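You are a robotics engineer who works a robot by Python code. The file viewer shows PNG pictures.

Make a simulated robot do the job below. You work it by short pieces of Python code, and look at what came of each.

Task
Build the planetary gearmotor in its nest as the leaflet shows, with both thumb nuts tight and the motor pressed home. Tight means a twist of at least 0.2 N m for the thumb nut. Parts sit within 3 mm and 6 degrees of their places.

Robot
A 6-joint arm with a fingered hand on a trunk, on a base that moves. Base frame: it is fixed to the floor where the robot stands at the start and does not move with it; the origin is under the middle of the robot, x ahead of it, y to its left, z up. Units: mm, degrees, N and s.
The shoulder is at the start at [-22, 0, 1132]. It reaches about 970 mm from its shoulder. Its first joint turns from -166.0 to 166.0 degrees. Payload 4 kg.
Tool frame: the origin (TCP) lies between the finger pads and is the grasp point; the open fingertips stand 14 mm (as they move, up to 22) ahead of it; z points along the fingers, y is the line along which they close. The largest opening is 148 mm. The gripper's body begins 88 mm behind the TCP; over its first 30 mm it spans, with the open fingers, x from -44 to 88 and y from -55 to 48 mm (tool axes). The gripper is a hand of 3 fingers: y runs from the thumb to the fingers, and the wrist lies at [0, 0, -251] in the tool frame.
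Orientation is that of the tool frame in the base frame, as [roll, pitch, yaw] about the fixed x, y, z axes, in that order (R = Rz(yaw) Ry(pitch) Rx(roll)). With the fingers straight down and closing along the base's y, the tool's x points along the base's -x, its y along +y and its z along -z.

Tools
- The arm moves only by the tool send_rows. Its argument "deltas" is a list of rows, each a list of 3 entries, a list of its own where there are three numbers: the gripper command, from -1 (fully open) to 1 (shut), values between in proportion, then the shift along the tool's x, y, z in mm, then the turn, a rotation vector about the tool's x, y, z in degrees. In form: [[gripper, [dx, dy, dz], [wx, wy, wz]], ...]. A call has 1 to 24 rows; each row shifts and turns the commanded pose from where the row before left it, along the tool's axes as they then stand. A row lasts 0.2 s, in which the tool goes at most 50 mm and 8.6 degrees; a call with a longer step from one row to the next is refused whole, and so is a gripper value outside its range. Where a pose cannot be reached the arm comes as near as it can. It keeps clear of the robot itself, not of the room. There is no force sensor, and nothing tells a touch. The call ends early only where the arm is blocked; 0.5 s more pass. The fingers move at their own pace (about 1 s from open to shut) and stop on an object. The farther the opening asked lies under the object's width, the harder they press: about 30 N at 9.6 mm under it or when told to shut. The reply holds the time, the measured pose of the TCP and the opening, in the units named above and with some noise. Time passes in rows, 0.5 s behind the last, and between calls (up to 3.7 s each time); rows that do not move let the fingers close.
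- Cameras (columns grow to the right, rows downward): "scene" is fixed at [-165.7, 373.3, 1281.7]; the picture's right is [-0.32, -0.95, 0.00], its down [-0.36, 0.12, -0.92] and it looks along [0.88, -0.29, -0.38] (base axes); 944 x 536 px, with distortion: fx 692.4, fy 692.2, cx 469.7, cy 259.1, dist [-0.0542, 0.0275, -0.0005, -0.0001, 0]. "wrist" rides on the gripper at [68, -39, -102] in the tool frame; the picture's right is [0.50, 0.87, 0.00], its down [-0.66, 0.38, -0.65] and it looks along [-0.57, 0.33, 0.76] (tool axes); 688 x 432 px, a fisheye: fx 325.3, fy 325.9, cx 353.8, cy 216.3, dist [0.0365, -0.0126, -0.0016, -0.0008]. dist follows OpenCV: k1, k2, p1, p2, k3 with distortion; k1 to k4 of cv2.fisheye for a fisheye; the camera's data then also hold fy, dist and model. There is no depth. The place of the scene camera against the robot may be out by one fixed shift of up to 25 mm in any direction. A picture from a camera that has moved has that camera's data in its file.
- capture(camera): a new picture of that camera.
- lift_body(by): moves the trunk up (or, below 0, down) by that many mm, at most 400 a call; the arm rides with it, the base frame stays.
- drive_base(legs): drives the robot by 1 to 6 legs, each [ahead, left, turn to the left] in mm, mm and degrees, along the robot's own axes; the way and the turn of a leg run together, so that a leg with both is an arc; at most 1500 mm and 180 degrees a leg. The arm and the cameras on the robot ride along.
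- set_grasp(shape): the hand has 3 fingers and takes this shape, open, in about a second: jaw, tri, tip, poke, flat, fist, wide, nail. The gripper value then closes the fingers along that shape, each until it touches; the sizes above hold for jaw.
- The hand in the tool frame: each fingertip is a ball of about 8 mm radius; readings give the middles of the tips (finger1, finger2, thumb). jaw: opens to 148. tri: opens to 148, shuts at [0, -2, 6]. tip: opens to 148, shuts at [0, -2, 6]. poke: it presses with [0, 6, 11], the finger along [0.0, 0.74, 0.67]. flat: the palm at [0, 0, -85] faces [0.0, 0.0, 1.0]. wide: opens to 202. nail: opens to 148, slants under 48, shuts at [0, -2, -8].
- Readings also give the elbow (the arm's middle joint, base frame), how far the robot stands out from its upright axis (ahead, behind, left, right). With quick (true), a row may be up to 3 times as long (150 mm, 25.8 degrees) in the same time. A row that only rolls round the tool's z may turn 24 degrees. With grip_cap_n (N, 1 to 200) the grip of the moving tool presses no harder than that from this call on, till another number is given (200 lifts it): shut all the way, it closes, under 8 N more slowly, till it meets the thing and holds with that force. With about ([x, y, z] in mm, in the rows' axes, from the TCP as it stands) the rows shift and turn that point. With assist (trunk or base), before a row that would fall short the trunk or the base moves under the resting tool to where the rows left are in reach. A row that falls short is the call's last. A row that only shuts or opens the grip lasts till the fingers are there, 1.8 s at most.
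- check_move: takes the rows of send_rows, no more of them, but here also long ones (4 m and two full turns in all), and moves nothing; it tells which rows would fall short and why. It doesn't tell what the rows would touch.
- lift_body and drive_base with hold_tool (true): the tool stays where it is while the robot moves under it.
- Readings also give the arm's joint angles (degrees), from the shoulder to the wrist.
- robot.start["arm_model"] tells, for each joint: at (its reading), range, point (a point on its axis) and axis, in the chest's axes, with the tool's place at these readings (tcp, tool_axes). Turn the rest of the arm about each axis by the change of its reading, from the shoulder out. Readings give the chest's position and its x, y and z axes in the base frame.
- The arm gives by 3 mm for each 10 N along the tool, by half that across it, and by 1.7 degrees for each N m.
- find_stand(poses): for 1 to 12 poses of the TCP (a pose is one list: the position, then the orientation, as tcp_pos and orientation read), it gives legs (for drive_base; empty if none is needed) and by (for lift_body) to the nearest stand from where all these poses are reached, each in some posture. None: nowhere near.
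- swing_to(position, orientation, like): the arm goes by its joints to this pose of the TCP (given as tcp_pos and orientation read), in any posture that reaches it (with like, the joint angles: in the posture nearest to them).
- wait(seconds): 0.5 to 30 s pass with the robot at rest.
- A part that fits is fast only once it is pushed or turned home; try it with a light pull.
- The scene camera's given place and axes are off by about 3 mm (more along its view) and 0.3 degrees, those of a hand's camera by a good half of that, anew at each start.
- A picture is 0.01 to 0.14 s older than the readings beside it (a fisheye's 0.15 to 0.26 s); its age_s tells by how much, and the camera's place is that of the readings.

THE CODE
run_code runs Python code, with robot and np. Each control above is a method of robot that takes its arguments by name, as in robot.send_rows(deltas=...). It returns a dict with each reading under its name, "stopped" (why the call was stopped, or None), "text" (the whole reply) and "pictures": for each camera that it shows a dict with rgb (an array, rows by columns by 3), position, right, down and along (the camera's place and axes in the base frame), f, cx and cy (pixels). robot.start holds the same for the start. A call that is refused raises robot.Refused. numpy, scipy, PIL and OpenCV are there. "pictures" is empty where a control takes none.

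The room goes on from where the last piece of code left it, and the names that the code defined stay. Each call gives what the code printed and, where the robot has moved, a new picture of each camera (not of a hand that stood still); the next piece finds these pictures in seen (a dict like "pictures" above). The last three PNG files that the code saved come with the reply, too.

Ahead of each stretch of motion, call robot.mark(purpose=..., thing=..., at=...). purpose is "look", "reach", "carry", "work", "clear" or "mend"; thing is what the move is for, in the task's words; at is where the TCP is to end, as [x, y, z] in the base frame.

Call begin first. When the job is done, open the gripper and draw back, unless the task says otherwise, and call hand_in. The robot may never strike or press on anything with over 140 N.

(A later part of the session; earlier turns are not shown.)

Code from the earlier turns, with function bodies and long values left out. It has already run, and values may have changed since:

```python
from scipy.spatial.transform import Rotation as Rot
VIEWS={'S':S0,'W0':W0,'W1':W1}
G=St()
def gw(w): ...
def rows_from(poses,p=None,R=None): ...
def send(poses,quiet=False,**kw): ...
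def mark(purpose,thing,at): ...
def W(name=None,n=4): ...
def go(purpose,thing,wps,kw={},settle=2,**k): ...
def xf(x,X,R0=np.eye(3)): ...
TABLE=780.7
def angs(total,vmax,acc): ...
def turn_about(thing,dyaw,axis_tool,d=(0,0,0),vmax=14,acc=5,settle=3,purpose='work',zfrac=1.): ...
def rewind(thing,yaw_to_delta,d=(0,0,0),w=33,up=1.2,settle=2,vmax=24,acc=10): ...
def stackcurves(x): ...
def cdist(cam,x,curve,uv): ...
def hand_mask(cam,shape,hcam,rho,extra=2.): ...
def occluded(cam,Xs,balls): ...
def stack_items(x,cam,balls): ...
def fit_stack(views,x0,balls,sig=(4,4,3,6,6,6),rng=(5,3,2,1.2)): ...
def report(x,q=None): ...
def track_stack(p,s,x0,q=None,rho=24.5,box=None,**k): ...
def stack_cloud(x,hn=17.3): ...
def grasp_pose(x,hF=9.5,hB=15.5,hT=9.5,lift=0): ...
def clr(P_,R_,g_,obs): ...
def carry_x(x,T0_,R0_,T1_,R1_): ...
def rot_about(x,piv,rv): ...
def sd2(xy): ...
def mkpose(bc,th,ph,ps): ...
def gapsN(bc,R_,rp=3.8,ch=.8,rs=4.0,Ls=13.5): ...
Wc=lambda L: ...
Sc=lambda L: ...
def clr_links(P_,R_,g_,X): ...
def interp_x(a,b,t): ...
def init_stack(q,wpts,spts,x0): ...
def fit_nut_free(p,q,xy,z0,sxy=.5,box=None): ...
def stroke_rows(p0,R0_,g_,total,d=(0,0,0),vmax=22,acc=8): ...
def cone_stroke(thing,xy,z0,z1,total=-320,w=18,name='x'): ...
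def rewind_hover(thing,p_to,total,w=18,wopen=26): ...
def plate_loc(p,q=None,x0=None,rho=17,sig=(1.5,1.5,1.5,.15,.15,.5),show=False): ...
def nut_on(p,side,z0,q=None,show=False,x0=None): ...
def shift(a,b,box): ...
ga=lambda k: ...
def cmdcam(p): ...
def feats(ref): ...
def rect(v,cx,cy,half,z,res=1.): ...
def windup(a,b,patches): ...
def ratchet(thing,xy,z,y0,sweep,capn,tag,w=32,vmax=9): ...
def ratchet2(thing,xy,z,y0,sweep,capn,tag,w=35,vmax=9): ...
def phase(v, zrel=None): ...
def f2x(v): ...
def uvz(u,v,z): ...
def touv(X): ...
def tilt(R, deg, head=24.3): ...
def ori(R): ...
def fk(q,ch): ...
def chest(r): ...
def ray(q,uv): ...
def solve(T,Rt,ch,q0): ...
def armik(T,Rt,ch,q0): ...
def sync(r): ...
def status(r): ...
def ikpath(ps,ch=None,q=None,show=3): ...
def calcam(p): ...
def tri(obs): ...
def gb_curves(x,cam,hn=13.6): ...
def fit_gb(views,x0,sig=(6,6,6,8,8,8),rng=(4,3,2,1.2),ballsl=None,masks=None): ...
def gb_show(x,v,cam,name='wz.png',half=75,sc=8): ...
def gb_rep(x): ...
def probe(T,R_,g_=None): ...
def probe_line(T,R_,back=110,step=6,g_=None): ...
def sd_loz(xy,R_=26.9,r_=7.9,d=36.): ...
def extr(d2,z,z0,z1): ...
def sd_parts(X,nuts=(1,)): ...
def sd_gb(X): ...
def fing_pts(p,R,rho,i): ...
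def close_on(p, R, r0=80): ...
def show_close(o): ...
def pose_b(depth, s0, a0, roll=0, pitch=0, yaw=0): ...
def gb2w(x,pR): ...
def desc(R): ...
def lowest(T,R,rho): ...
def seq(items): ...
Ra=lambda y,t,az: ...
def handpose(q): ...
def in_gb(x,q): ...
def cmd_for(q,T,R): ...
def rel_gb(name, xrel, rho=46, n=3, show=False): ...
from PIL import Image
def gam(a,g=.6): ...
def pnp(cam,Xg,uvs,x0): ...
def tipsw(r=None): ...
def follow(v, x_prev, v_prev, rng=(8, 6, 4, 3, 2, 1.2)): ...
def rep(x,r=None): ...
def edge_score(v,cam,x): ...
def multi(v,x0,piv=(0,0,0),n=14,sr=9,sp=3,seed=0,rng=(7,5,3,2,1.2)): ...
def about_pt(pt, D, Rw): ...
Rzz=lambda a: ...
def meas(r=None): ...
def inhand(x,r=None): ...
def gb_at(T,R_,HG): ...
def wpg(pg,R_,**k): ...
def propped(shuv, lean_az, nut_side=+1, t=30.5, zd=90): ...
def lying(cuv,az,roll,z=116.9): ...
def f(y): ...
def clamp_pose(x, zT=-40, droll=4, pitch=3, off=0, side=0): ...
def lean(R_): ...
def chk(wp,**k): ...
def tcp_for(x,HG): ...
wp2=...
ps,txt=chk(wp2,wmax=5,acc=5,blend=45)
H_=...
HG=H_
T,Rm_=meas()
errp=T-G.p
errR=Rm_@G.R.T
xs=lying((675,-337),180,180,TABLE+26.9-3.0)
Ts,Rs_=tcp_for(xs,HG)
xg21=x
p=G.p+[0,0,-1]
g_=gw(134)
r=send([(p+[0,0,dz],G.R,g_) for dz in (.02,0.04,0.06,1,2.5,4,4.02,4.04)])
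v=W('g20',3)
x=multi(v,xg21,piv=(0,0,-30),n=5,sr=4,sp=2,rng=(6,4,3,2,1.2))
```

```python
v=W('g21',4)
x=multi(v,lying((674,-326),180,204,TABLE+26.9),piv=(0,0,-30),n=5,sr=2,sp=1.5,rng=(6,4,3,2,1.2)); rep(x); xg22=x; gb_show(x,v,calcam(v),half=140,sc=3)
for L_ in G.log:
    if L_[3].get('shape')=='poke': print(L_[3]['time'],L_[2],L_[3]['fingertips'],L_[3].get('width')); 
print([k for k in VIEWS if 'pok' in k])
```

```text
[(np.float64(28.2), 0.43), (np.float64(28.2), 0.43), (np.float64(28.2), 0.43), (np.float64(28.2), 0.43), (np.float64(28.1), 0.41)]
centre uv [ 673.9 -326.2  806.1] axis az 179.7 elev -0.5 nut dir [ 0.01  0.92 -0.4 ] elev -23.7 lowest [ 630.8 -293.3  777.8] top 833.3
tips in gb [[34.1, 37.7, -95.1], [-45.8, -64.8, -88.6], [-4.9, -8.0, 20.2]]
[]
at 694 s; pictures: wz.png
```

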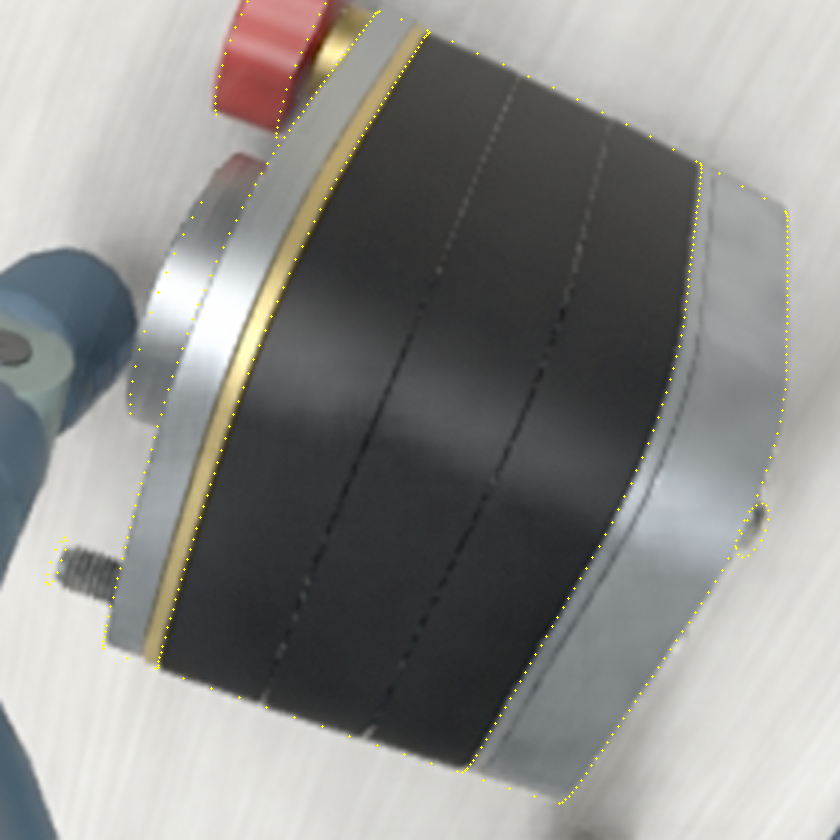

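```python
ta=[k for k in VIEWS if k.startswith('tip_')]+['up_a']
def find(k):
    t=VIEWS[k].get('tcp'); 
    if t is None: return None
    d=[np.linalg.norm(np.array(L_[3]['tcp_pos'])-t) for L_ in G.log]; return int(np.argmin(d))
idx={find(k):k for k in ta}; print(idx)
for i in range(min(idx)-1,max(idx)+1):
    L_=G.log[i]; d=L_[3]; t=np.array(d['fingertips']); print(i,idx.get(i,''),d['time'],'cmd',L_[0].round(1),'err',(np.array(d['tcp_pos'])-L_[0]).round(1),'wcmd',round((1-L_[2])*74,1),'w',d['width'],np.hypot(t[:,0],t[:,1]).round(0),desc(L_[1]))
ims=[np.array(Image.fromarray(gam(VIEWS[k]['f32'],.8)[20:360,170:540]).resize((370,340))) for k in ta[2:14]]
Image.fromarray(np.vstack([np.hstack(ims[i:i+4]) for i in (0,4,8)])).save('a.png')
```

```text
{229: 'tip_a', 230: 'tip_b', 231: 'tip_c', 232: 'tip_d', 233: 'tip_e', 234: 'tip_f', 236: 'tip_g', 237: 'tip_h', 239: 'tip_i', 240: 'tip_j', 241: 'tip_k', 243: 'tip_l', 246: 'tip_m', 248: 'up_a'}
228  411.7 cmd [641.9 174.8 882.2] err [ 0.7 -1.   2. ] wcmd 0.0 w 22.2 [19. 18. 18.] tilt 0 az 30 yaw 324
229 tip_a 416.8 cmd [641.6 174.2 882.5] err [ 0.8 -0.1  1.8] wcmd 33.0 w 33.2 [24. 26. 24.] tilt 0 az -10 yaw 284
230 tip_b 418.6 cmd [638.6 171.5 883.3] err [ 1.9 -0.8  1.1] wcmd 33.0 w 33.6 [24. 26. 25.] tilt 0 az -10 yaw 284
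231 tip_c 420.9 cmd [638.  170.7 886.3] err [ 1.7 -1.2  1.2] wcmd 33.0 w 32.8 [24. 26. 24.] tilt 0 az -10 yaw 284
232 tip_d 423.6 cmd [632.4 165.  898.3] err [ 0.3 -0.6  0.5] wcmd 33.0 w 32.8 [24. 26. 25.] tilt 0 az -10 yaw 284
233 tip_e 426.9 cmd [691.4 156.7 888.4] err [ 0.1 -0.2 -0.1] wcmd 88.0 w 87.2 [51. 51. 52.] tilt 21 az 17 yaw 207
234 tip_f 429.4 cmd [670.3 135.3 829.8] err [ 1.  -1.5  1.5] wcmd 71.0 w 70.7 [43. 43. 43.] tilt 20 az 16 yaw 207
235  430.7 cmd [670.3 135.3 829.8] err [ 0.9 -1.4  1.4] wcmd 58.0 w 59.0 [38. 35. 36.] tilt 20 az 16 yaw 207
236 tip_g 431.6 cmd [670.3 135.3 829.8] err [ 1.1 -1.6  1.6] wcmd 54.0 w 57.2 [37. 35. 35.] tilt 20 az 16 yaw 207
237 tip_h 433.7 cmd [670.3 135.3 835.8] err [ 0.8 -0.8 -0.8] wcmd 54.0 w 56.3 [37. 36. 34.] tilt 20 az 16 yaw 207
238  435.1 cmd [670.3 135.3 831.3] err [ 1.9 -0.2  2.1] wcmd 54.0 w 56.3 [37. 34. 35.] tilt 20 az 16 yaw 207
239 tip_i 436.3 cmd [670.3 135.3 831.3] err [ 1.7 -0.2  2. ] wcmd 68.0 w 68.0 [44. 41. 41.] tilt 20 az 16 yaw 207
240 tip_j 439.2 cmd [659.9 127.7 829.1] err [ 0.8 -1.5  1.7] wcmd 66.0 w 66.0 [39. 42. 40.] tilt 11 az -11 yaw 204
241 tip_k 440.9 cmd [657.1 126.6 829.1] err [ 0.4 -0.7  0.9] wcmd 66.0 w 66.4 [39. 42. 40.] tilt 11 az -15 yaw 200
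242  442.3 cmd [658.1 127.1 823.6] err [1.1 0.3 1. ] wcmd 66.0 w 65.7 [39. 40. 40.] tilt 11 az -15 yaw 200
243 tip_l 443.3 cmd [658.1 127.1 823.6] err [ 1.5 -1.1  1. ] wcmd 80.0 w 79.4 [47. 48. 48.] tilt 11 az -15 yaw 200
244  444.9 cmd [659.2 129.  830.7] err [0.4 0.7 1.1] wcmd 72.0 w 72.3 [44. 44. 44.] tilt 5 az 114 yaw 205
245  446.3 cmd [659.2 129.  830.7] err [0.6 0.6 1. ] wcmd 57.0 w 58.7 [36. 37. 38.] tilt 5 az 114 yaw 205
246 tip_m 449.4 cmd [661.7 128.6 825.6] err [ 1.4 -0.5  0.9] wcmd 57.0 w 59.1 [37. 37. 37.] tilt 4 az -2 yaw 203
247  450.5 cmd [661.7 128.6 825.6] err [ 1.6 -0.6  0.8] wcmd 80.0 w 78.9 [47. 47. 47.] tilt 4 az -2 yaw 203
248 up_a 452.8 cmd [642.3 174.5 903.1] err [ 0.1 -1.3  0.2] wcmd 80.0 w 79.5 [47. 48. 47.] tilt 0 az -92 yaw 203
at 694 s; pictures: a.png
```

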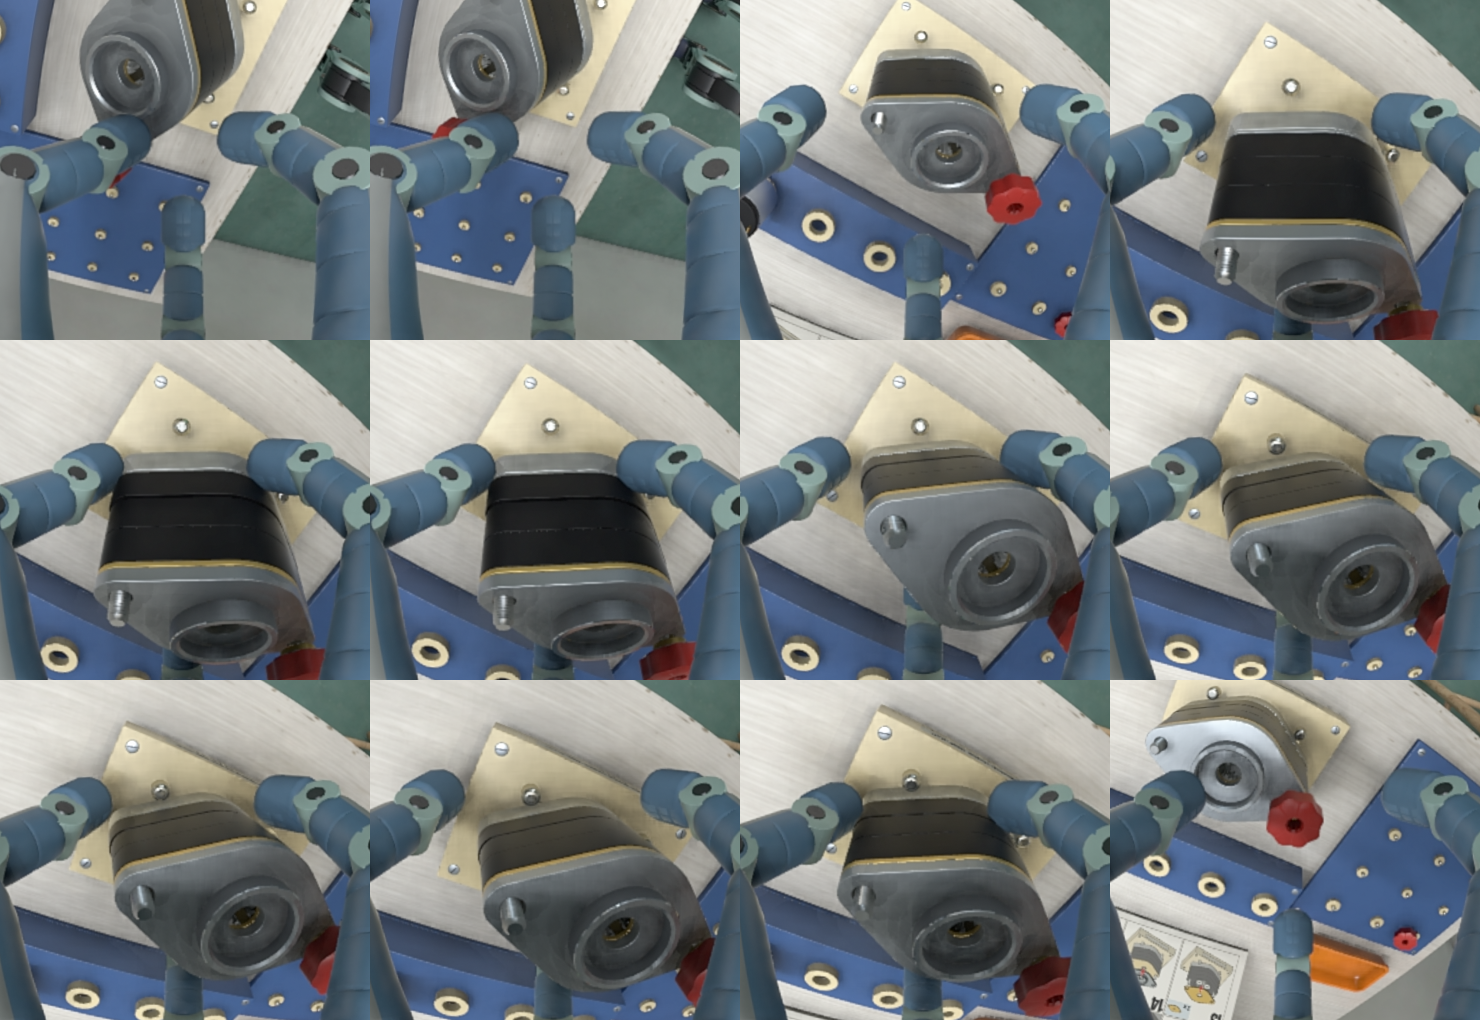

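```python
xg=lying(touv(xf(xg22,[[0,0,-30]])[0])[:2],179.7,203.7,TABLE+26.9); gb_rep(xg)
Rg=Rot.from_rotvec(np.radians(xg[3:6])).as_matrix()
def triple(x,r,thumb_h,thumb_up,rhoT,zg=-28,al=18):
    Rg=Rot.from_rotvec(np.radians(x[3:6])).as_matrix(); a=-Rg[:,2]*[1,1,0]; a/=np.linalg.norm(a); up=np.array([0,0,1.]); h=np.cross(up,a)
    ca,sa=np.cos(np.radians(al)),np.sin(np.radians(al)); ez=a*ca-up*sa; u2=up*ca+a*sa; th=np.radians(-30+r)
    ey=-(h*np.cos(th)+u2*np.sin(th)); R_=np.stack([np.cross(ey,ez),ey,ez],1)
    B=xf(x,[[0,0,zg]])[0]+h*thumb_h+up*thumb_up
    return B+ey*rhoT-ez*6,R_
def clear(T_,R_,rho,x):
    Rg=Rot.from_rotvec(np.radians(x[3:6])).as_matrix(); rho=np.broadcast_to(rho,3); o=[]
    for i in range(3):
        X,rr=fing_pts(T_,R_,rho[i],i); parts=sd_parts((X-x[:3])@Rg); dd={k:(v_-rr).min() for k,v_ in parts.items()}; k=min(dd,key=dd.get)
        o.append('%s %.1f nut %.1f tab %.1f'%(k,dd[k],dd['nut1'],(X[:,2]-rr).min()-TABLE))
    return o
for r_,th,tu,rT,rho in [(0,58,-15.5,59,59),(0,50.5,-16.5,59,59),(1,49.5,-17,58.5,(48,48,58.5)),(3.5,49,-17.2,58,(42,42,58)),(6,48.6,-17.4,57.8,(37,37,57.8)),(7.5,48.6,-17.4,57.8,(31,33.5,57.8))]:
    T_,R_=triple(xg,r_,th,tu,rT); print(r_,touv(T_).round(1),clear(T_,R_,rho,xg))
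for o in close_on(Rg.T@(T_-xg[:3]),Rg.T@R_,62): print('   ',{k:(np.round(v_,1).tolist() if not isinstance(v_,(str,dict)) else v_) for k,v_ in o.items()})
T0,R0=triple(xg,0,58,-15.5,59)
for d_ in (10,20,30,40,50,60): print(d_,clear(T0+uvz(-d_,0,d_*.12),R0,59,xg))
print(armik(T0,R0,chest(G.last),[3,30,0,130,0,-80,75]))
```

```text
centre uv [ 673.9 -326.2  807.6] axis az 179.7 elev -0.0 nut dir [ 0.    0.92 -0.4 ] elev -23.7 lowest [ 639.5 -293.4  779.7] top 834.5
0 [ 675.4 -319.3  822. ] ['body 34.3 nut 72.1 tab 87.8', 'body 10.9 nut 55.4 tab 0.5', 'nut1 7.9 nut 7.9 tab 0.6']
0 [ 675.4 -326.8  821. ] ['body 33.0 nut 73.6 tab 86.8', 'body 17.4 nut 61.4 tab -0.5', 'nut1 0.4 nut 0.4 tab -0.4']
1 [ 675.  -327.9  819.4] ['body 21.0 nut 72.9 tab 74.7', 'body 8.6 nut 61.1 tab 2.4', 'nut1 -0.4 nut -0.4 tab -0.8']
3.5 [ 674.2 -329.1  816.9] ['body 12.9 nut 71.5 tab 66.4', 'body 5.2 nut 58.9 tab 0.6', 'nut1 -0.6 nut -0.6 tab -1.0']
6 [ 673.5 -330.4  814.4] ['body 6.0 nut 67.8 tab 59.1', 'body 2.7 nut 55.5 tab -1.6', 'nut1 -0.8 nut -0.8 tab -1.1']
7.5 [ 673.1 -331.   813.1] ['body -0.9 nut 62.6 tab 52.0', 'body 0.5 nut 53.1 tab -2.4', 'nut1 -0.7 nut -0.7 tab -1.0']
    {'rho': 32.0, 'part': 'body', 'pt': [20.7, -17.7, -45.9], 'n': [0.8, -0.5, 0.0], 'j': 0, 'off': 17.8, 'hook': -17.8, 'near': {'body': 0.0}}
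    {'rho': 33.0, 'part': 'body', 'pt': [-20.5, -18.1, -28.8], 'n': [-0.8, -0.5, 0.0], 'j': 0, 'off': 11.0, 'hook': 10.1, 'near': {'body': 0.0}}
    {'rho': 59.8, 'part': 'nut1', 'pt': [7.7, 46.6, 5.0], 'n': [0.6, 0.8, -0.2], 'j': 12, 'off': 37.8, 'hook': 6.0, 'near': {'body': 2.2, 'nut1': 0.0}}
10 ['body 35.5 nut 76.7 tab 89.0', 'body 10.2 nut 59.9 tab 1.7', 'nut1 5.4 nut 5.4 tab 1.8']
20 ['body 36.7 nut 78.9 tab 90.2', 'body 9.6 nut 57.7 tab 2.9', 'nut1 4.7 nut 4.7 tab 3.0']
30 ['body 37.9 nut 75.7 tab 91.4', 'body 9.1 nut 56.5 tab 4.1', 'nut1 4.2 nut 4.2 tab 4.2']
40 ['body 39.1 nut 73.7 tab 92.6', 'body 11.8 nut 56.5 tab 5.3', 'nut1 4.1 nut 4.1 tab 5.4']
50 ['body 40.3 nut 72.8 tab 93.8', 'body 18.2 nut 57.1 tab 6.5', 'nut1 6.5 nut 6.5 tab 6.6']
60 ['body 41.6 nut 73.2 tab 95.0', 'stud 23.4 nut 59.1 tab 7.7', 'nut1 13.5 nut 13.5 tab 7.8']
(array([  4.26,  59.47,   0.  , 123.18,  -3.6 , -81.81,  59.91]), 3.233453841307421e-13)
at 694 s; pictures: none, as the robot has not moved
```

```python
def triple(x,r,thumb_h,thumb_up,rhoT,zg=-31,al=19,be=9):
    Rg=Rot.from_rotvec(np.radians(x[3:6])).as_matrix(); a=-Rg[:,2]*[1,1,0]; a/=np.linalg.norm(a); up=np.array([0,0,1.]); h=np.cross(up,a)
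    B=xf(x,[[0,0,zg]])[0]+h*thumb_h+up*thumb_up
    a=Rzz(-be)@a; h=Rzz(-be)@h
    ca,sa=np.cos(np.radians(al)),np.sin(np.radians(al)); ez=a*ca-up*sa; u2=up*ca+a*sa; th=np.radians(-30+r)
    ey=-(h*np.cos(th)+u2*np.sin(th)); R_=np.stack([np.cross(ey,ez),ey,ez],1)
    return B+ey*rhoT-ez*6,R_
for r_,th,tu,rT,rho in [(0,58,-15,59,59),(0,50.5,-16.3,59,59),(1,49.5,-17,58.5,(48,48,58.5)),(3.5,49,-17.2,58,(42,42,58)),(5.5,48.6,-17.4,57.8,(37,37,57.8)),(7,48.6,-17.4,57.8,(31,33.5,57.8))]:
    T_,R_=triple(xg,r_,th,tu,rT); print(r_,touv(T_).round(1),clear(T_,R_,rho,xg))
for o in close_on(Rg.T@(T_-xg[:3]),Rg.T@R_,62): print('   ',{k:(np.round(v_,1).tolist() if not isinstance(v_,(str,dict)) else v_) for k,v_ in o.items()})
T0,R0=triple(xg,0,58,-15,59)
for d_ in (10,20,30,40,50,60): print(d_,clear(T0+uvz(-d_,0,d_*.15),R0,59,xg))
print(armik(T0,R0,chest(G.last),[3,30,0,130,0,-80,75]))
# path: rise, draw back, pitch up
sync(G.last)
def ori2(az,slope,roll):
    # tool z toward uv azimuth az, sloping down; roll 0 = finger1 on top
    a=uvz(np.cos(np.radians(az)),np.sin(np.radians(az)),0); up=np.array([0,0,1.]); h=np.cross(up,a); ca,sa=np.cos(np.radians(slope)),np.sin(np.radians(slope))
    ez=a*ca-up*sa; u2=up*ca+a*sa; th=np.radians(-30+roll); ey=-(h*np.cos(th)+u2*np.sin(th)); return np.stack([np.cross(ey,ez),ey,ez],1)
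wp=[dict(p=G.p-G.R[:,2]*55,v=20),dict(p=uvz(660,-325,895),R=ori2(0,75,-25),v=30),dict(p=uvz(610,-318,885),R=ori2(0,45,0),v=30,w=102),dict(p=T0+uvz(-72,0,14),R=R0,v=22)]
ps,txt=chk(wp,wmax=7.5,blend=25); print(len(ps),txt); q_=ikpath(ps,show=1)
print([round(min((sd_gb((fing_pts(p_,R_,74*(1-g_)/2+8,i)[0]-xg[:3])@Rg)-9.7).min() for i in range(3)),0) for p_,R_,g_ in ps])
```

```text
0 [ 670.9 -319.3  822.4] ['body 34.0 nut 72.2 tab 87.8', 'body 8.8 nut 51.7 tab 1.0', 'body 9.4 nut 13.5 tab 1.1']
0 [ 670.8 -326.8  821.1] ['body 32.8 nut 72.5 tab 86.5', 'body 15.7 nut 57.0 tab -0.3', 'body 2.1 nut 6.3 tab -0.2']
1 [ 670.5 -327.8  819.4] ['body 20.8 nut 71.4 tab 74.3', 'body 7.9 nut 56.5 tab 2.4', 'body 1.2 nut 5.5 tab -0.8']
3.5 [ 669.5 -328.9  816.8] ['body 12.9 nut 69.8 tab 66.0', 'body 4.5 nut 53.3 tab 0.9', 'body 0.8 nut 5.4 tab -1.0']
5.5 [ 668.8 -329.9  814.8] ['body 6.4 nut 65.6 tab 59.2', 'body 1.6 nut 50.0 tab -0.5', 'body 0.5 nut 5.2 tab -1.1']
7 [ 668.3 -330.4  813.5] ['body -0.5 nut 60.1 tab 52.1', 'body -0.6 nut 47.7 tab -1.3', 'body 0.5 nut 5.3 tab -1.0']
    {'rho': 31.5, 'part': 'body', 'pt': [19.8, -19.1, -40.6], 'n': [0.8, -0.5, 0.0], 'j': 0, 'off': 17.6, 'hook': -17.5, 'near': {'body': 0.0}}
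    {'rho': 34.2, 'part': 'body', 'pt': [-20.5, -18.1, -18.9], 'n': [-0.8, -0.5, 0.0], 'j': 0, 'off': 18.7, 'hook': 17.8, 'near': {'body': 0.0}}
    {'rho': 57.3, 'part': 'body', 'pt': [1.6, 43.7, -31.1], 'n': [0.2, 1.0, 0.0], 'j': 0, 'off': 9.9, 'hook': -4.5, 'near': {'body': 0.0, 'nut1': 5.1}}
10 ['body 35.5 nut 77.2 tab 89.3', 'body 8.5 nut 55.6 tab 2.5', 'body 9.3 nut 9.6 tab 2.6']
20 ['body 37.0 nut 78.7 tab 90.8', 'body 8.7 nut 55.1 tab 4.0', 'nut1 7.3 nut 7.3 tab 4.1']
30 ['body 38.5 nut 76.3 tab 92.3', 'body 12.9 nut 55.2 tab 5.5', 'nut1 5.2 nut 5.2 tab 5.6']
40 ['body 40.0 nut 75.0 tab 93.8', 'stud 19.3 nut 56.3 tab 7.0', 'nut1 4.3 nut 4.3 tab 7.1']
50 ['body 41.5 nut 75.0 tab 95.3', 'stud 24.8 nut 58.9 tab 8.5', 'nut1 5.4 nut 5.4 tab 8.6']
60 ['body 43.5 nut 76.0 tab 96.8', 'stud 32.1 nut 62.8 tab 10.0', 'nut1 11.3 nut 11.3 tab 10.1']
(array([ -1.59,  58.71,   0.  , 123.79,  10.82, -80.53,  61.7 ]), 3.7749119747697743e-13)
18 would fall short: row 11, 12, 13, 14, 15, 16, 17, 18 (row 11: the arm can't take that pose from this posture; short by 8.0 mm and 6.0 degrees; another posture of the arm 
0 [11, 51, 0, 79, 22, 45, -24] e 0.0 elbow [ 434. -352. 1297.] wrist [ 689. -405. 1067.] tcp [ 698. -344.  824.]
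1 [12, 49, 0, 80, 22, 47, -24] e 0.0 elbow [ 428. -353. 1309.] wrist [ 688. -410. 1086.] tcp [ 697. -349.  843.]
2 [12, 48, 0, 81, 21, 48, -23] e 0.0 elbow [ 422. -353. 1319.] wrist [ 686. -412. 1101.] tcp [ 695. -351.  858.]
3 [11, 44, 0, 85, 21, 44, -19] e 0.0 elbow [ 412. -348. 1337.] wrist [ 672. -404. 1113.] tcp [ 691. -350.  869.]
4 [10, 41, 0, 91, 21, 37, -12] e 0.0 elbow [ 400. -339. 1356.] wrist [ 651. -388. 1120.] tcp [ 684. -344.  875.]
5 [9, 38, 0, 96, 19, 31, -3] e 0.0 elbow [ 389. -330. 1372.] wrist [ 632. -369. 1126.] tcp [ 676. -338.  881.]
6 [7, 35, 0, 101, 15, 25, 8] e 0.0 elbow [ 378. -320. 1385.] wrist [ 614. -350. 1132.] tcp [ 669. -332.  888.]
7 [5, 33, 0, 105, 7, 21, 24] e 0.0 elbow [ 369. -310. 1396.] wrist [ 598. -330. 1135.] tcp [ 661. -327.  893.]
8 [5, 31, 0, 111, 13, 12, 22] e 0.0 elbow [ 359. -309. 1406.] wrist [ 569. -328. 1130.] tcp [ 653. -324.  894.]
9 [5, 29, 0, 118, 72, 4, -32] e 0.0 elbow [ 352. -311. 1412.] wrist [ 537. -329. 1119.] tcp [ 643. -323.  892.]
10 [5, 28, 0, 124, 154, 11, -110] e 0.0 elbow [ 349. -311. 1415.] wrist [ 506. -329. 1105.] tcp [ 634. -321.  890.]
11 [6, 29, 0, 129, 164, 21, -116] e 2.0 elbow [ 350. -313. 1414.] wrist [ 477. -329. 1091.] tcp [ 625. -320.  888.]
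12 [7, 30, 0, 133, 164, 32, -114] e 8.5 elbow [ 355. -319. 1408.] wrist [ 451. -335. 1074.] tcp [ 615. -319.  886.]
13 [9, 33, 0, 136, 164, 43, -113] e 15.9 elbow [ 369. -327. 1394.] wrist [ 428. -341. 1052.] tcp [ 610. -318.  879.]
14 [10, 39, 0, 138, 164, 58, -115] e 25.0 elbow [ 393. -338. 1365.] wrist [ 405. -347. 1017.] tcp [ 606. -318.  868.]
15 [11, 47, 0, 138, 164, 73, -117] e 32.8 elbow [ 420. -349. 1324.] wrist [ 384. -351.  978.] tcp [ 603. -319.  855.]
16 [12, 55, 0, 137, 164, 86, -119] e 39.1 elbow [ 442. -358. 1277.] wrist [ 367. -352.  937.] tcp [ 600. -319.  843.]
17 [12, 59, 0, 136, 164, 93, -120] e 42.1 elbow [ 451. -362. 1251.] wrist [ 359. -352.  916.] tcp [ 599. -319.  836.]
[np.float64(6.0), np.float64(13.0), np.float64(21.0), np.float64(29.0), np.float64(35.0), np.float64(41.0), np.float64(49.0), np.float64(56.0), np.float64(54.0), np.float64(48.0), np.float64(45.0), np.float64(43.0), np.float64(43.0), np.float64(41.0), np.float64(38.0), np.float64(33.0), np.float64(25.0), np.float64(22.0)]
at 694 s; pictures: scene, wrist
```

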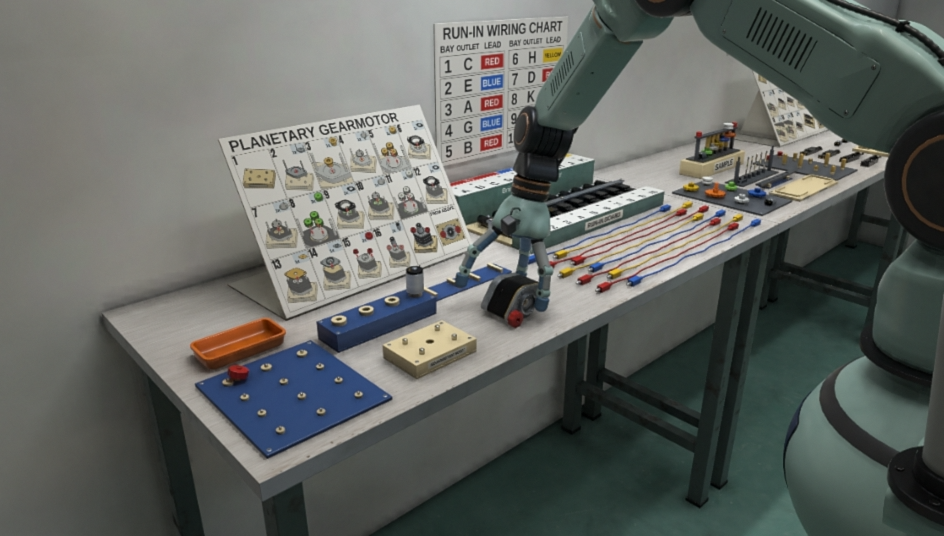

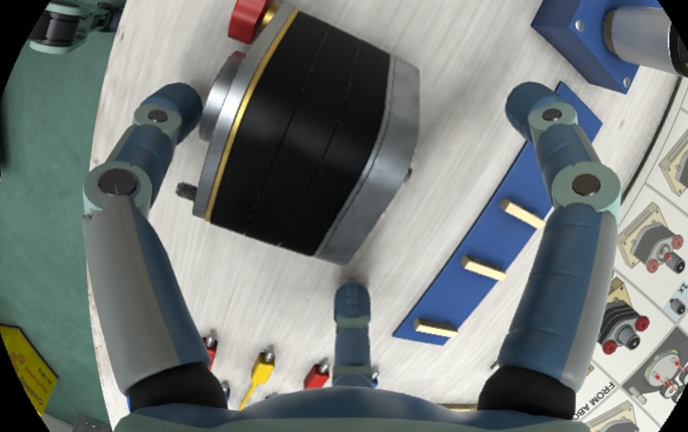

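```python
from scipy.interpolate import PchipInterpolator
def jpath(keys,g_end=None,vmax=34,wmax=7.5,ease=2.0,r=None):
    """keys: list of (T,R,q_guess) after the present pose; smooth joint-space path, given as commanded poses"""
    r=r or G.last; ch=chest(r); qn=np.array(r['joint angles'],float)
    t0,R0_,_=fk(qn,ch); Tm,Rm=meas(r); dT=Tm-t0; dR=Rm@R0_.T           # model error now
    eT=G.p-Tm; eR=G.R@Rm.T                                             # command minus measured
    Q=[qn]
    for T_,R_,qg in keys:
        q,e=armik(T_-dT,dR.T@R_,ch,qg if qg is not None else Q[-1]); assert e<.5,(q,e); Q.append(q)
    Q=np.array(Q); Pp=[fk(q,ch) for q in Q]
    L=[max(np.linalg.norm(Pp[i+1][0]-Pp[i][0])/vmax,np.degrees(Rot.from_matrix(Pp[i+1][1]@Pp[i][1].T).magnitude())/wmax) for i in range(len(Q)-1)]
    cum=np.r_[0,np.cumsum(L)]; f=PchipInterpolator(cum,Q,axis=0); s=np.linspace(0,cum[-1],400); F=[fk(q,ch) for q in f(s)]
    dl=np.array([max(np.linalg.norm(F[i+1][0]-F[i][0])/vmax,np.degrees(Rot.from_matrix(F[i+1][1]@F[i][1].T).magnitude())/wmax) for i in range(399)])
    l=np.r_[0,np.cumsum(dl)]; lm=(l[1:]+l[:-1])/2; sp=np.minimum(1,np.sqrt((np.minimum(lm,l[-1]-lm)+.05)*2/ease/1.0)); tt=np.r_[0,np.cumsum(dl/sp)]; K=int(np.ceil(tt[-1]))
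    out=[];qs=[]
    for k in range(1,K+1):
        q=f(np.interp(tt[-1]*k/K,tt,s)); t,R_,_=fk(q,ch); qs.append(q)
        out.append((t+dT+eT,eR@dR@R_,G.g if g_end is None else G.g+(g_end-G.g)*np.clip((k/K-.35)/.4,0,1)))
    return out,np.array(qs)
Tn,Rn=meas()
keys=[(Tn-Rn[:,2]*50,Rn,None),(uvz(650,-325,900),ori2(-4,66,-20),[3,30,0,113,12,10,25]),(T0+uvz(-74,0,14),R0,[-2,59,0,136,11,-92,62])]
ps,qs=jpath(keys,gw(102)); print(len(ps),robot.check_move(deltas=rows_from(ps))['text'][:250])
for (p_,R_,g_),q in zip(ps,qs):
    rho=37*(1-g_)+8; print(q.round(0).astype(int).tolist(),touv(p_).round(0),desc(R_),round(min((sd_gb((fing_pts(p_,R_,rho,i)[0]-xg[:3])@Rg)-9.7).min() for i in range(3)),0),round(lowest(p_,R_,rho)-TABLE))
```

```text
17 every row is in reach
fingertips at the last pose, as now bent (base frame): [[704.0, -37.0, 906.0], [686.0, -110.0, 800.0], [652.0, 15.0, 800.0]]
[11, 51, 0, 79, 22, 46, -24] [ 698. -345.  827.] tilt 15 az -97 yaw 112 7.0 14
[12, 48, 0, 80, 21, 48, -23] [ 696. -352.  857.] tilt 14 az -98 yaw 112 20.0 44
[11, 43, 0, 84, 18, 46, -17] [ 695. -357.  886.] tilt 12 az -111 yaw 108 41.0 78
[10, 39, 0, 89, 14, 41, -8] [ 686. -358.  896.] tilt 9 az -130 yaw 102 51.0 93
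[9, 36, 0, 94, 11, 35, 3] [ 677. -357.  901.] tilt 9 az -155 yaw 95 55.0 96
[8, 34, 0, 100, 7, 29, 13] [ 667. -353.  904.] tilt 11 az -174 yaw 89 57.0 95
[6, 31, 0, 105, 4, 22, 23] [ 659. -346.  904.] tilt 14 az 177 yaw 83 57.0 92
[5, 29, 0, 111, 1, 14, 33] [ 652. -337.  903.] tilt 19 az 175 yaw 77 57.0 88
[4, 29, 0, 116, 0, 5, 41] [ 650. -325.  900.] tilt 24 az 176 yaw 73 57.0 82
[2, 29, 0, 120, 0, -6, 46] [ 652. -315.  893.] tilt 30 az 177 yaw 70 43.0 74
[2, 31, 0, 123, 1, -17, 51] [ 654. -306.  883.] tilt 36 az 178 yaw 68 25.0 63
[1, 34, 0, 127, 1, -30, 55] [ 653. -299.  871.] tilt 42 az 179 yaw 66 9.0 52
[0, 38, 0, 129, 3, -43, 58] [ 649. -296.  859.] tilt 48 az 178 yaw 65 2.0 41
[-1, 43, 0, 132, 4, -57, 61] [ 640. -298.  849.] tilt 55 az 177 yaw 65 3.0 29
[-1, 49, 0, 134, 7, -72, 63] [ 626. -304.  841.] tilt 61 az 175 yaw 67 15.0 19
[-2, 55, 0, 136, 10, -86, 64] [ 608. -314.  837.] tilt 68 az 172 yaw 72 21.0 15
[-2, 58, 0, 136, 11, -93, 64] [ 597. -319.  836.] tilt 71 az 171 yaw 76 24.0 15
at 694 s; pictures: scene, wrist
```

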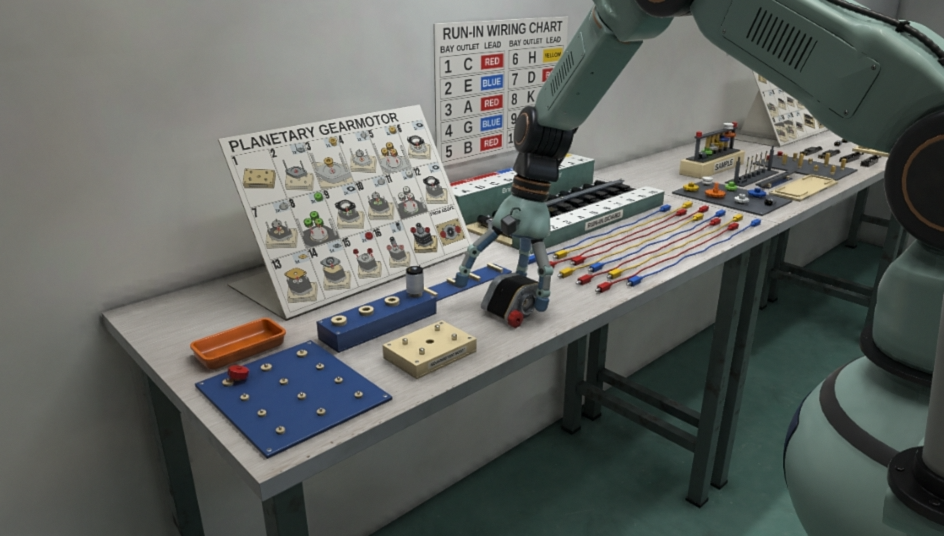

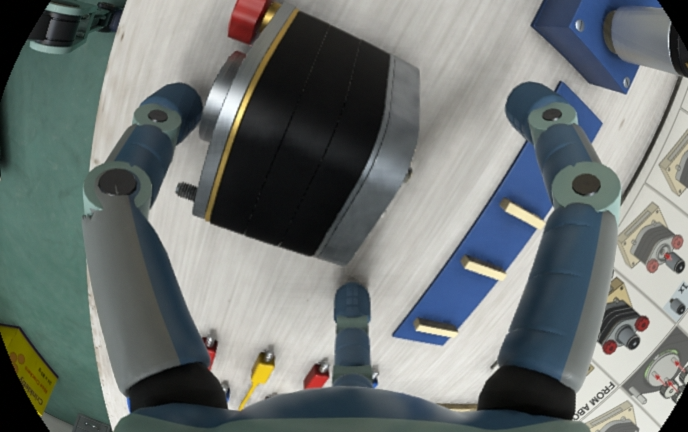

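```python
keys=[(Tn-Rn[:,2]*50,Rn,None),(uvz(645,-330,900),ori2(-4,66,-20),[3,30,0,113,0,8,40]),(uvz(618,-314,868),ori2(-4,42,-5),[0,38,0,133,3,-45,58]),(T0+uvz(-74,0,14),R0,[-2,59,0,136,11,-92,62])]
ps,qs=jpath(keys,gw(102)); txt=robot.check_move(deltas=rows_from(ps))['text']; print(len(ps),txt[:200])
cl=[round(min((sd_gb((fing_pts(p_,R_,37*(1-g_)+8,i)[0]-xg[:3])@Rg)-9.7).min() for i in range(3)),0) for p_,R_,g_ in ps]; print(cl,qs[:,4].round(0),qs[:,5].round(0))
if txt.startswith('every') and min(cl[2:])>14:
    mark('mend','gearbox',ps[-1][0]); r=send(ps+[ps[-1]],grip_cap_n=200)
    v=W('g22',4); x=multi(v,xg,piv=(0,0,-30),n=4,sr=2,sp=2,rng=(6,4,3,2,1.2)); rep(x); xg23=x; gb_show(x,v,calcam(v),half=100,sc=5)
```

```text
17 every row is in reach
fingertips at the last pose, as now bent (base frame): [[704.0, -37.0, 906.0], [686.0, -110.0, 800.0], [652.0, 15.0, 800.0]]
[np.float64(7.0), np.float64(20.0), np.float64(40.0), np.float64(51.0), np.float64(55.0), np.float64(58.0), np.float64(58.0), np.float64(58.0), np.float64(57.0), np.float64(47.0), np.float64(41.0), np.float64(38.0), np.float64(28.0), np.float64(19.0), np.float64(14.0), np.float64(21.0), np.float64(24.0)] [22. 21. 19. 16. 13. 11.  9.  7.  5.  4.  3.  3.  3.  3.  6.  9. 11.] [ 46.  48.  46.  40.  35.  28.  21.  13.   4.  -9. -24. -37. -47. -58. -71. -86. -93.]
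at 694 s; pictures: scene, wrist
```

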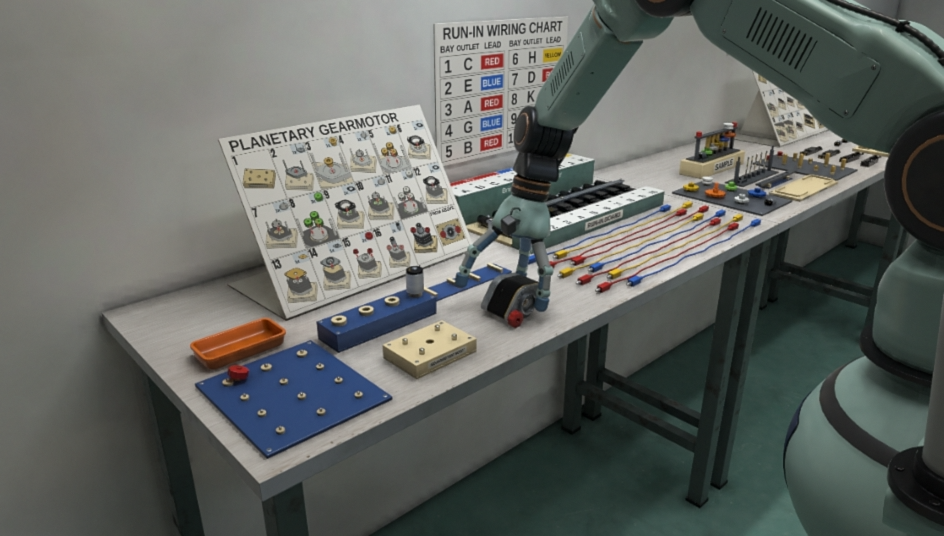

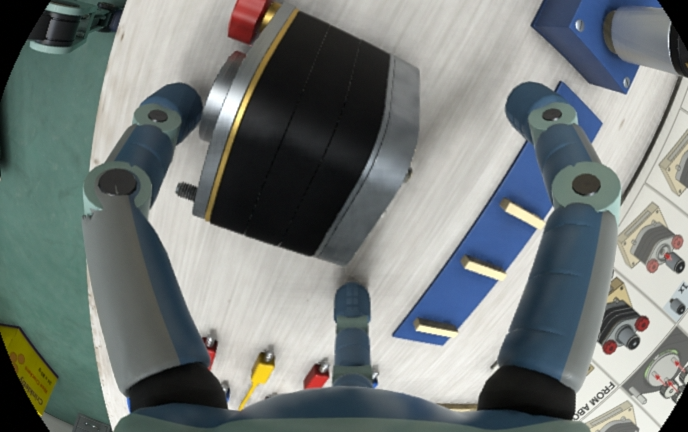

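```python
keys[2]=(uvz(612,-314,872),ori2(-4,42,-5),[0,38,0,133,3,-45,58]); keys[3]=(T0+uvz(-80,0,16),R0,[-2,59,0,136,11,-92,62])
ps,qs=jpath(keys,gw(102)); txt=robot.check_move(deltas=rows_from(ps))['text']; print(len(ps),txt[:60])
cl=[round(min((sd_gb((fing_pts(p_,R_,37*(1-g_)+8,i)[0]-xg[:3])@Rg)-9.7).min() for i in range(3))) for p_,R_,g_ in ps]; print(cl,qs[:,4].round(0),qs[:,5].round(0))
if txt.startswith('every') and min(cl[2:])>14:
    mark('mend','gearbox',ps[-1][0]); r=send(ps+[ps[-1]],grip_cap_n=200)
    v=W('g22',4); x=multi(v,xg,piv=(0,0,-30),n=4,sr=2,sp=2,rng=(6,4,3,2,1.2)); rep(x); xg23=x; gb_show(x,v,calcam(v),half=100,sc=5)
```

```text
17 every row is in reach
fingertips at the last pose, as now be
[7, 20, 40, 51, 55, 58, 58, 58, 57, 47, 46, 44, 34, 26, 20, 26, 29] [22. 21. 19. 16. 13. 11.  9.  6.  5.  4.  3.  3.  3.  3.  6.  9. 11.] [ 46.  48.  46.  40.  35.  28.  21.  13.   3. -10. -25. -38. -48. -59. -72. -87. -94.]
t 698.5 tcp [670.7 -47.6 839. ] cmd [669.92 -47.85 838.45] err [0.78 0.25 0.55] rot err [-0.03  0.15  0.02] yaw 75.6 w 102.5 stopped None
   tips [[51.3, 29.1, 6.1], [-50.8, 29.4, 6.0], [-0.3, -59.4, 5.3]] q [-2.0, 58.1, 0.0, 137.6, 10.9, -93.3, 64.3]
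[(np.float64(25.9), 0.39), (np.float64(20.7), 0.48), (np.float64(20.4), 0.41), (np.float64(18.7), 0.42)]
centre uv [ 675.1 -327.   805.5] axis az 179.5 elev -0.8 nut dir [ 0.01  0.92 -0.39] elev -23.3 lowest [ 632.2 -293.7  777.3] top 832.8
tips in gb [[82.3, -31.6, 27.4], [-12.1, -41.3, 65.1], [27.3, 51.8, 50.4]]
at 698 s; pictures: scene, wrist, wz.png
```

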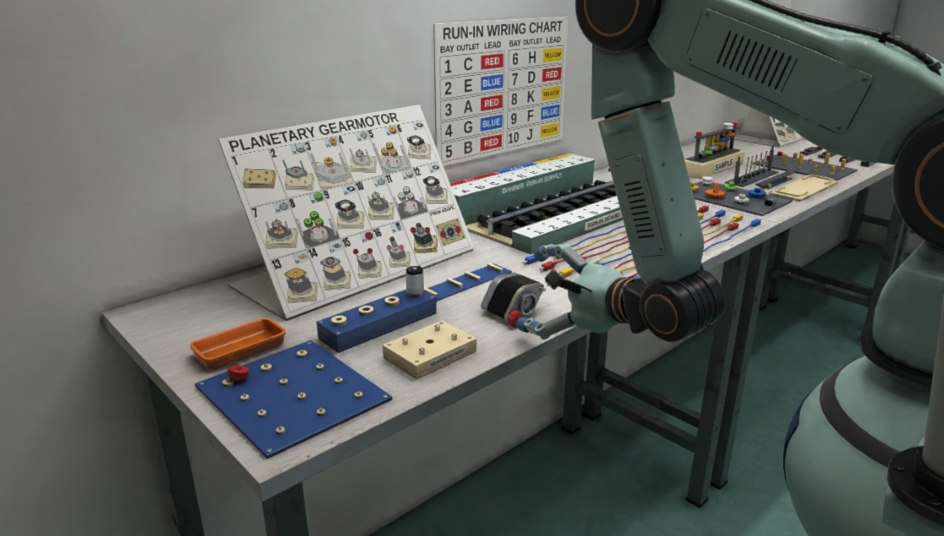

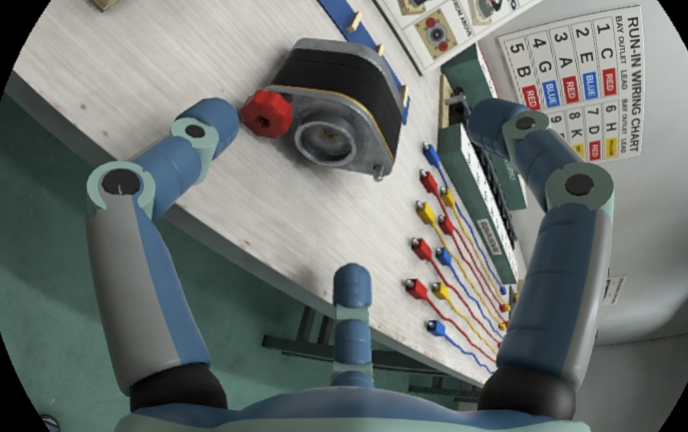

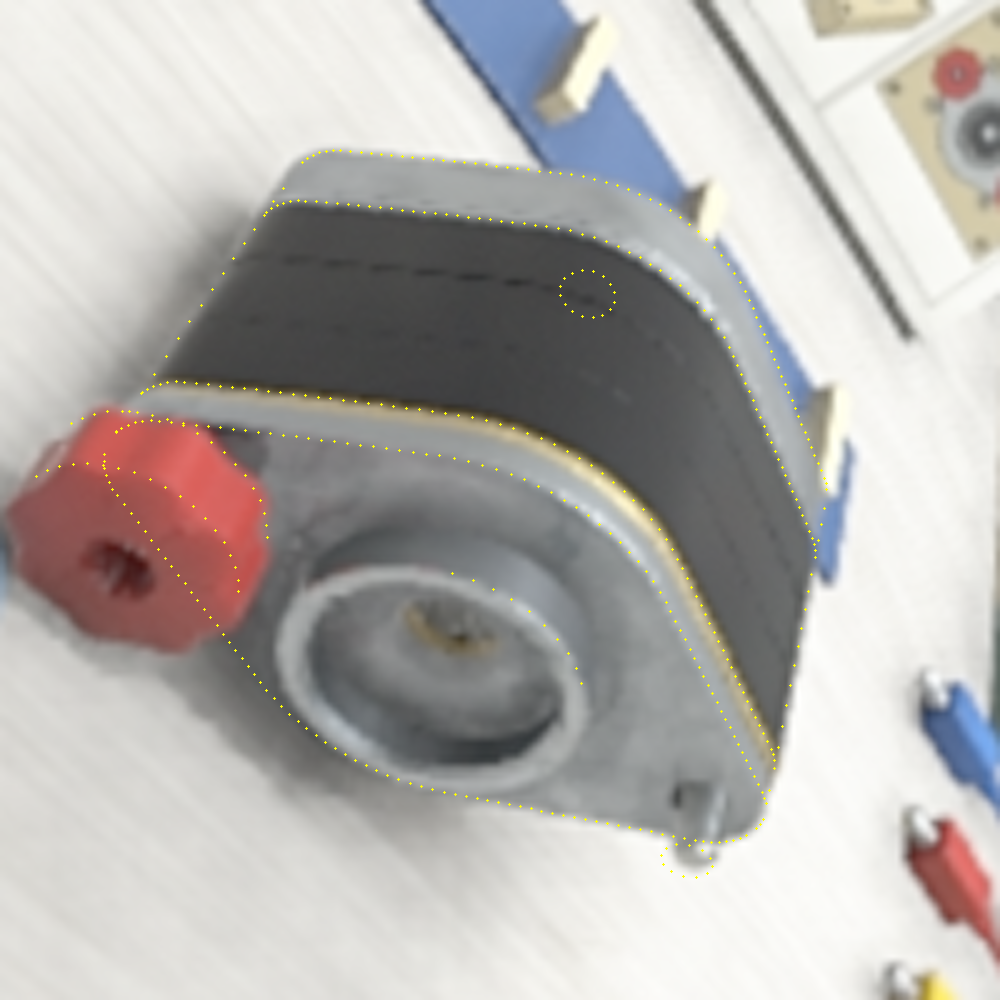

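```python
xg=lying((674.4,-326.5),179.6,203.6,TABLE+26.9); Rg=Rot.from_rotvec(np.radians(xg[3:6])).as_matrix()
err=np.array(G.last['tcp_pos'])-G.p
Ta,Ra_=triple(xg,0,58.5,-14.5,59); Tb,Rb_=triple(xg,0,52,-15.8,59)
wp=[dict(p=Ta+uvz(-45,0,7)-err,R=Ra_,v=16),dict(p=Ta+uvz(-12,0,1.5)-err,v=12),dict(p=Tb-err,v=5)]
ps,txt=chk(wp,acc=5,blend=6); print(txt)
if txt.startswith('every'):
    mark('mend','gearbox',ps[-1][0]); r=send(ps+[ps[-1]]*2)
    v=W('g23',4); x=multi(v,xg,piv=(0,0,-30),n=4,sr=2,sp=1.5,rng=(6,4,3,2,1.2)); rep(x); xg24=x; gb_show(x,v,calcam(v),half=140,sc=3); print(touv(tipsw()))
```

```text
every row is in reach
t 700.9 tcp [746.  -20.6 820.3] cmd [745.01 -20.72 821.09] err [ 0.99  0.12 -0.79] rot err [-0.11  0.24  0.3 ] yaw 75.5 w 102.5 stopped None
   tips [[51.3, 29.1, 6.1], [-50.8, 29.4, 6.0], [-0.3, -59.4, 5.3]] q [-0.6, 58.7, 0.0, 123.9, 9.7, -80.4, 61.7]
[(np.float64(24.9), 0.37), (np.float64(24.9), 0.37), (np.float64(24.9), 0.39), (np.float64(23.8), 0.46)]
centre uv [ 676.1 -327.4  807.7] axis az 179.5 elev -0.5 nut dir [ 0.01  0.92 -0.4 ] elev -23.4 lowest [ 633.  -294.2  779.6] top 834.8
tips in gb [[60.0, -27.8, -50.9], [-34.6, -37.5, -13.6], [5.1, 55.6, -28.0]]
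[[ 696.4  -329.26  873.97]
 [ 659.44 -375.38  790.71]
 [ 674.72 -274.37  790.22]]
at 701 s; pictures: scene, wrist, wz.png
```

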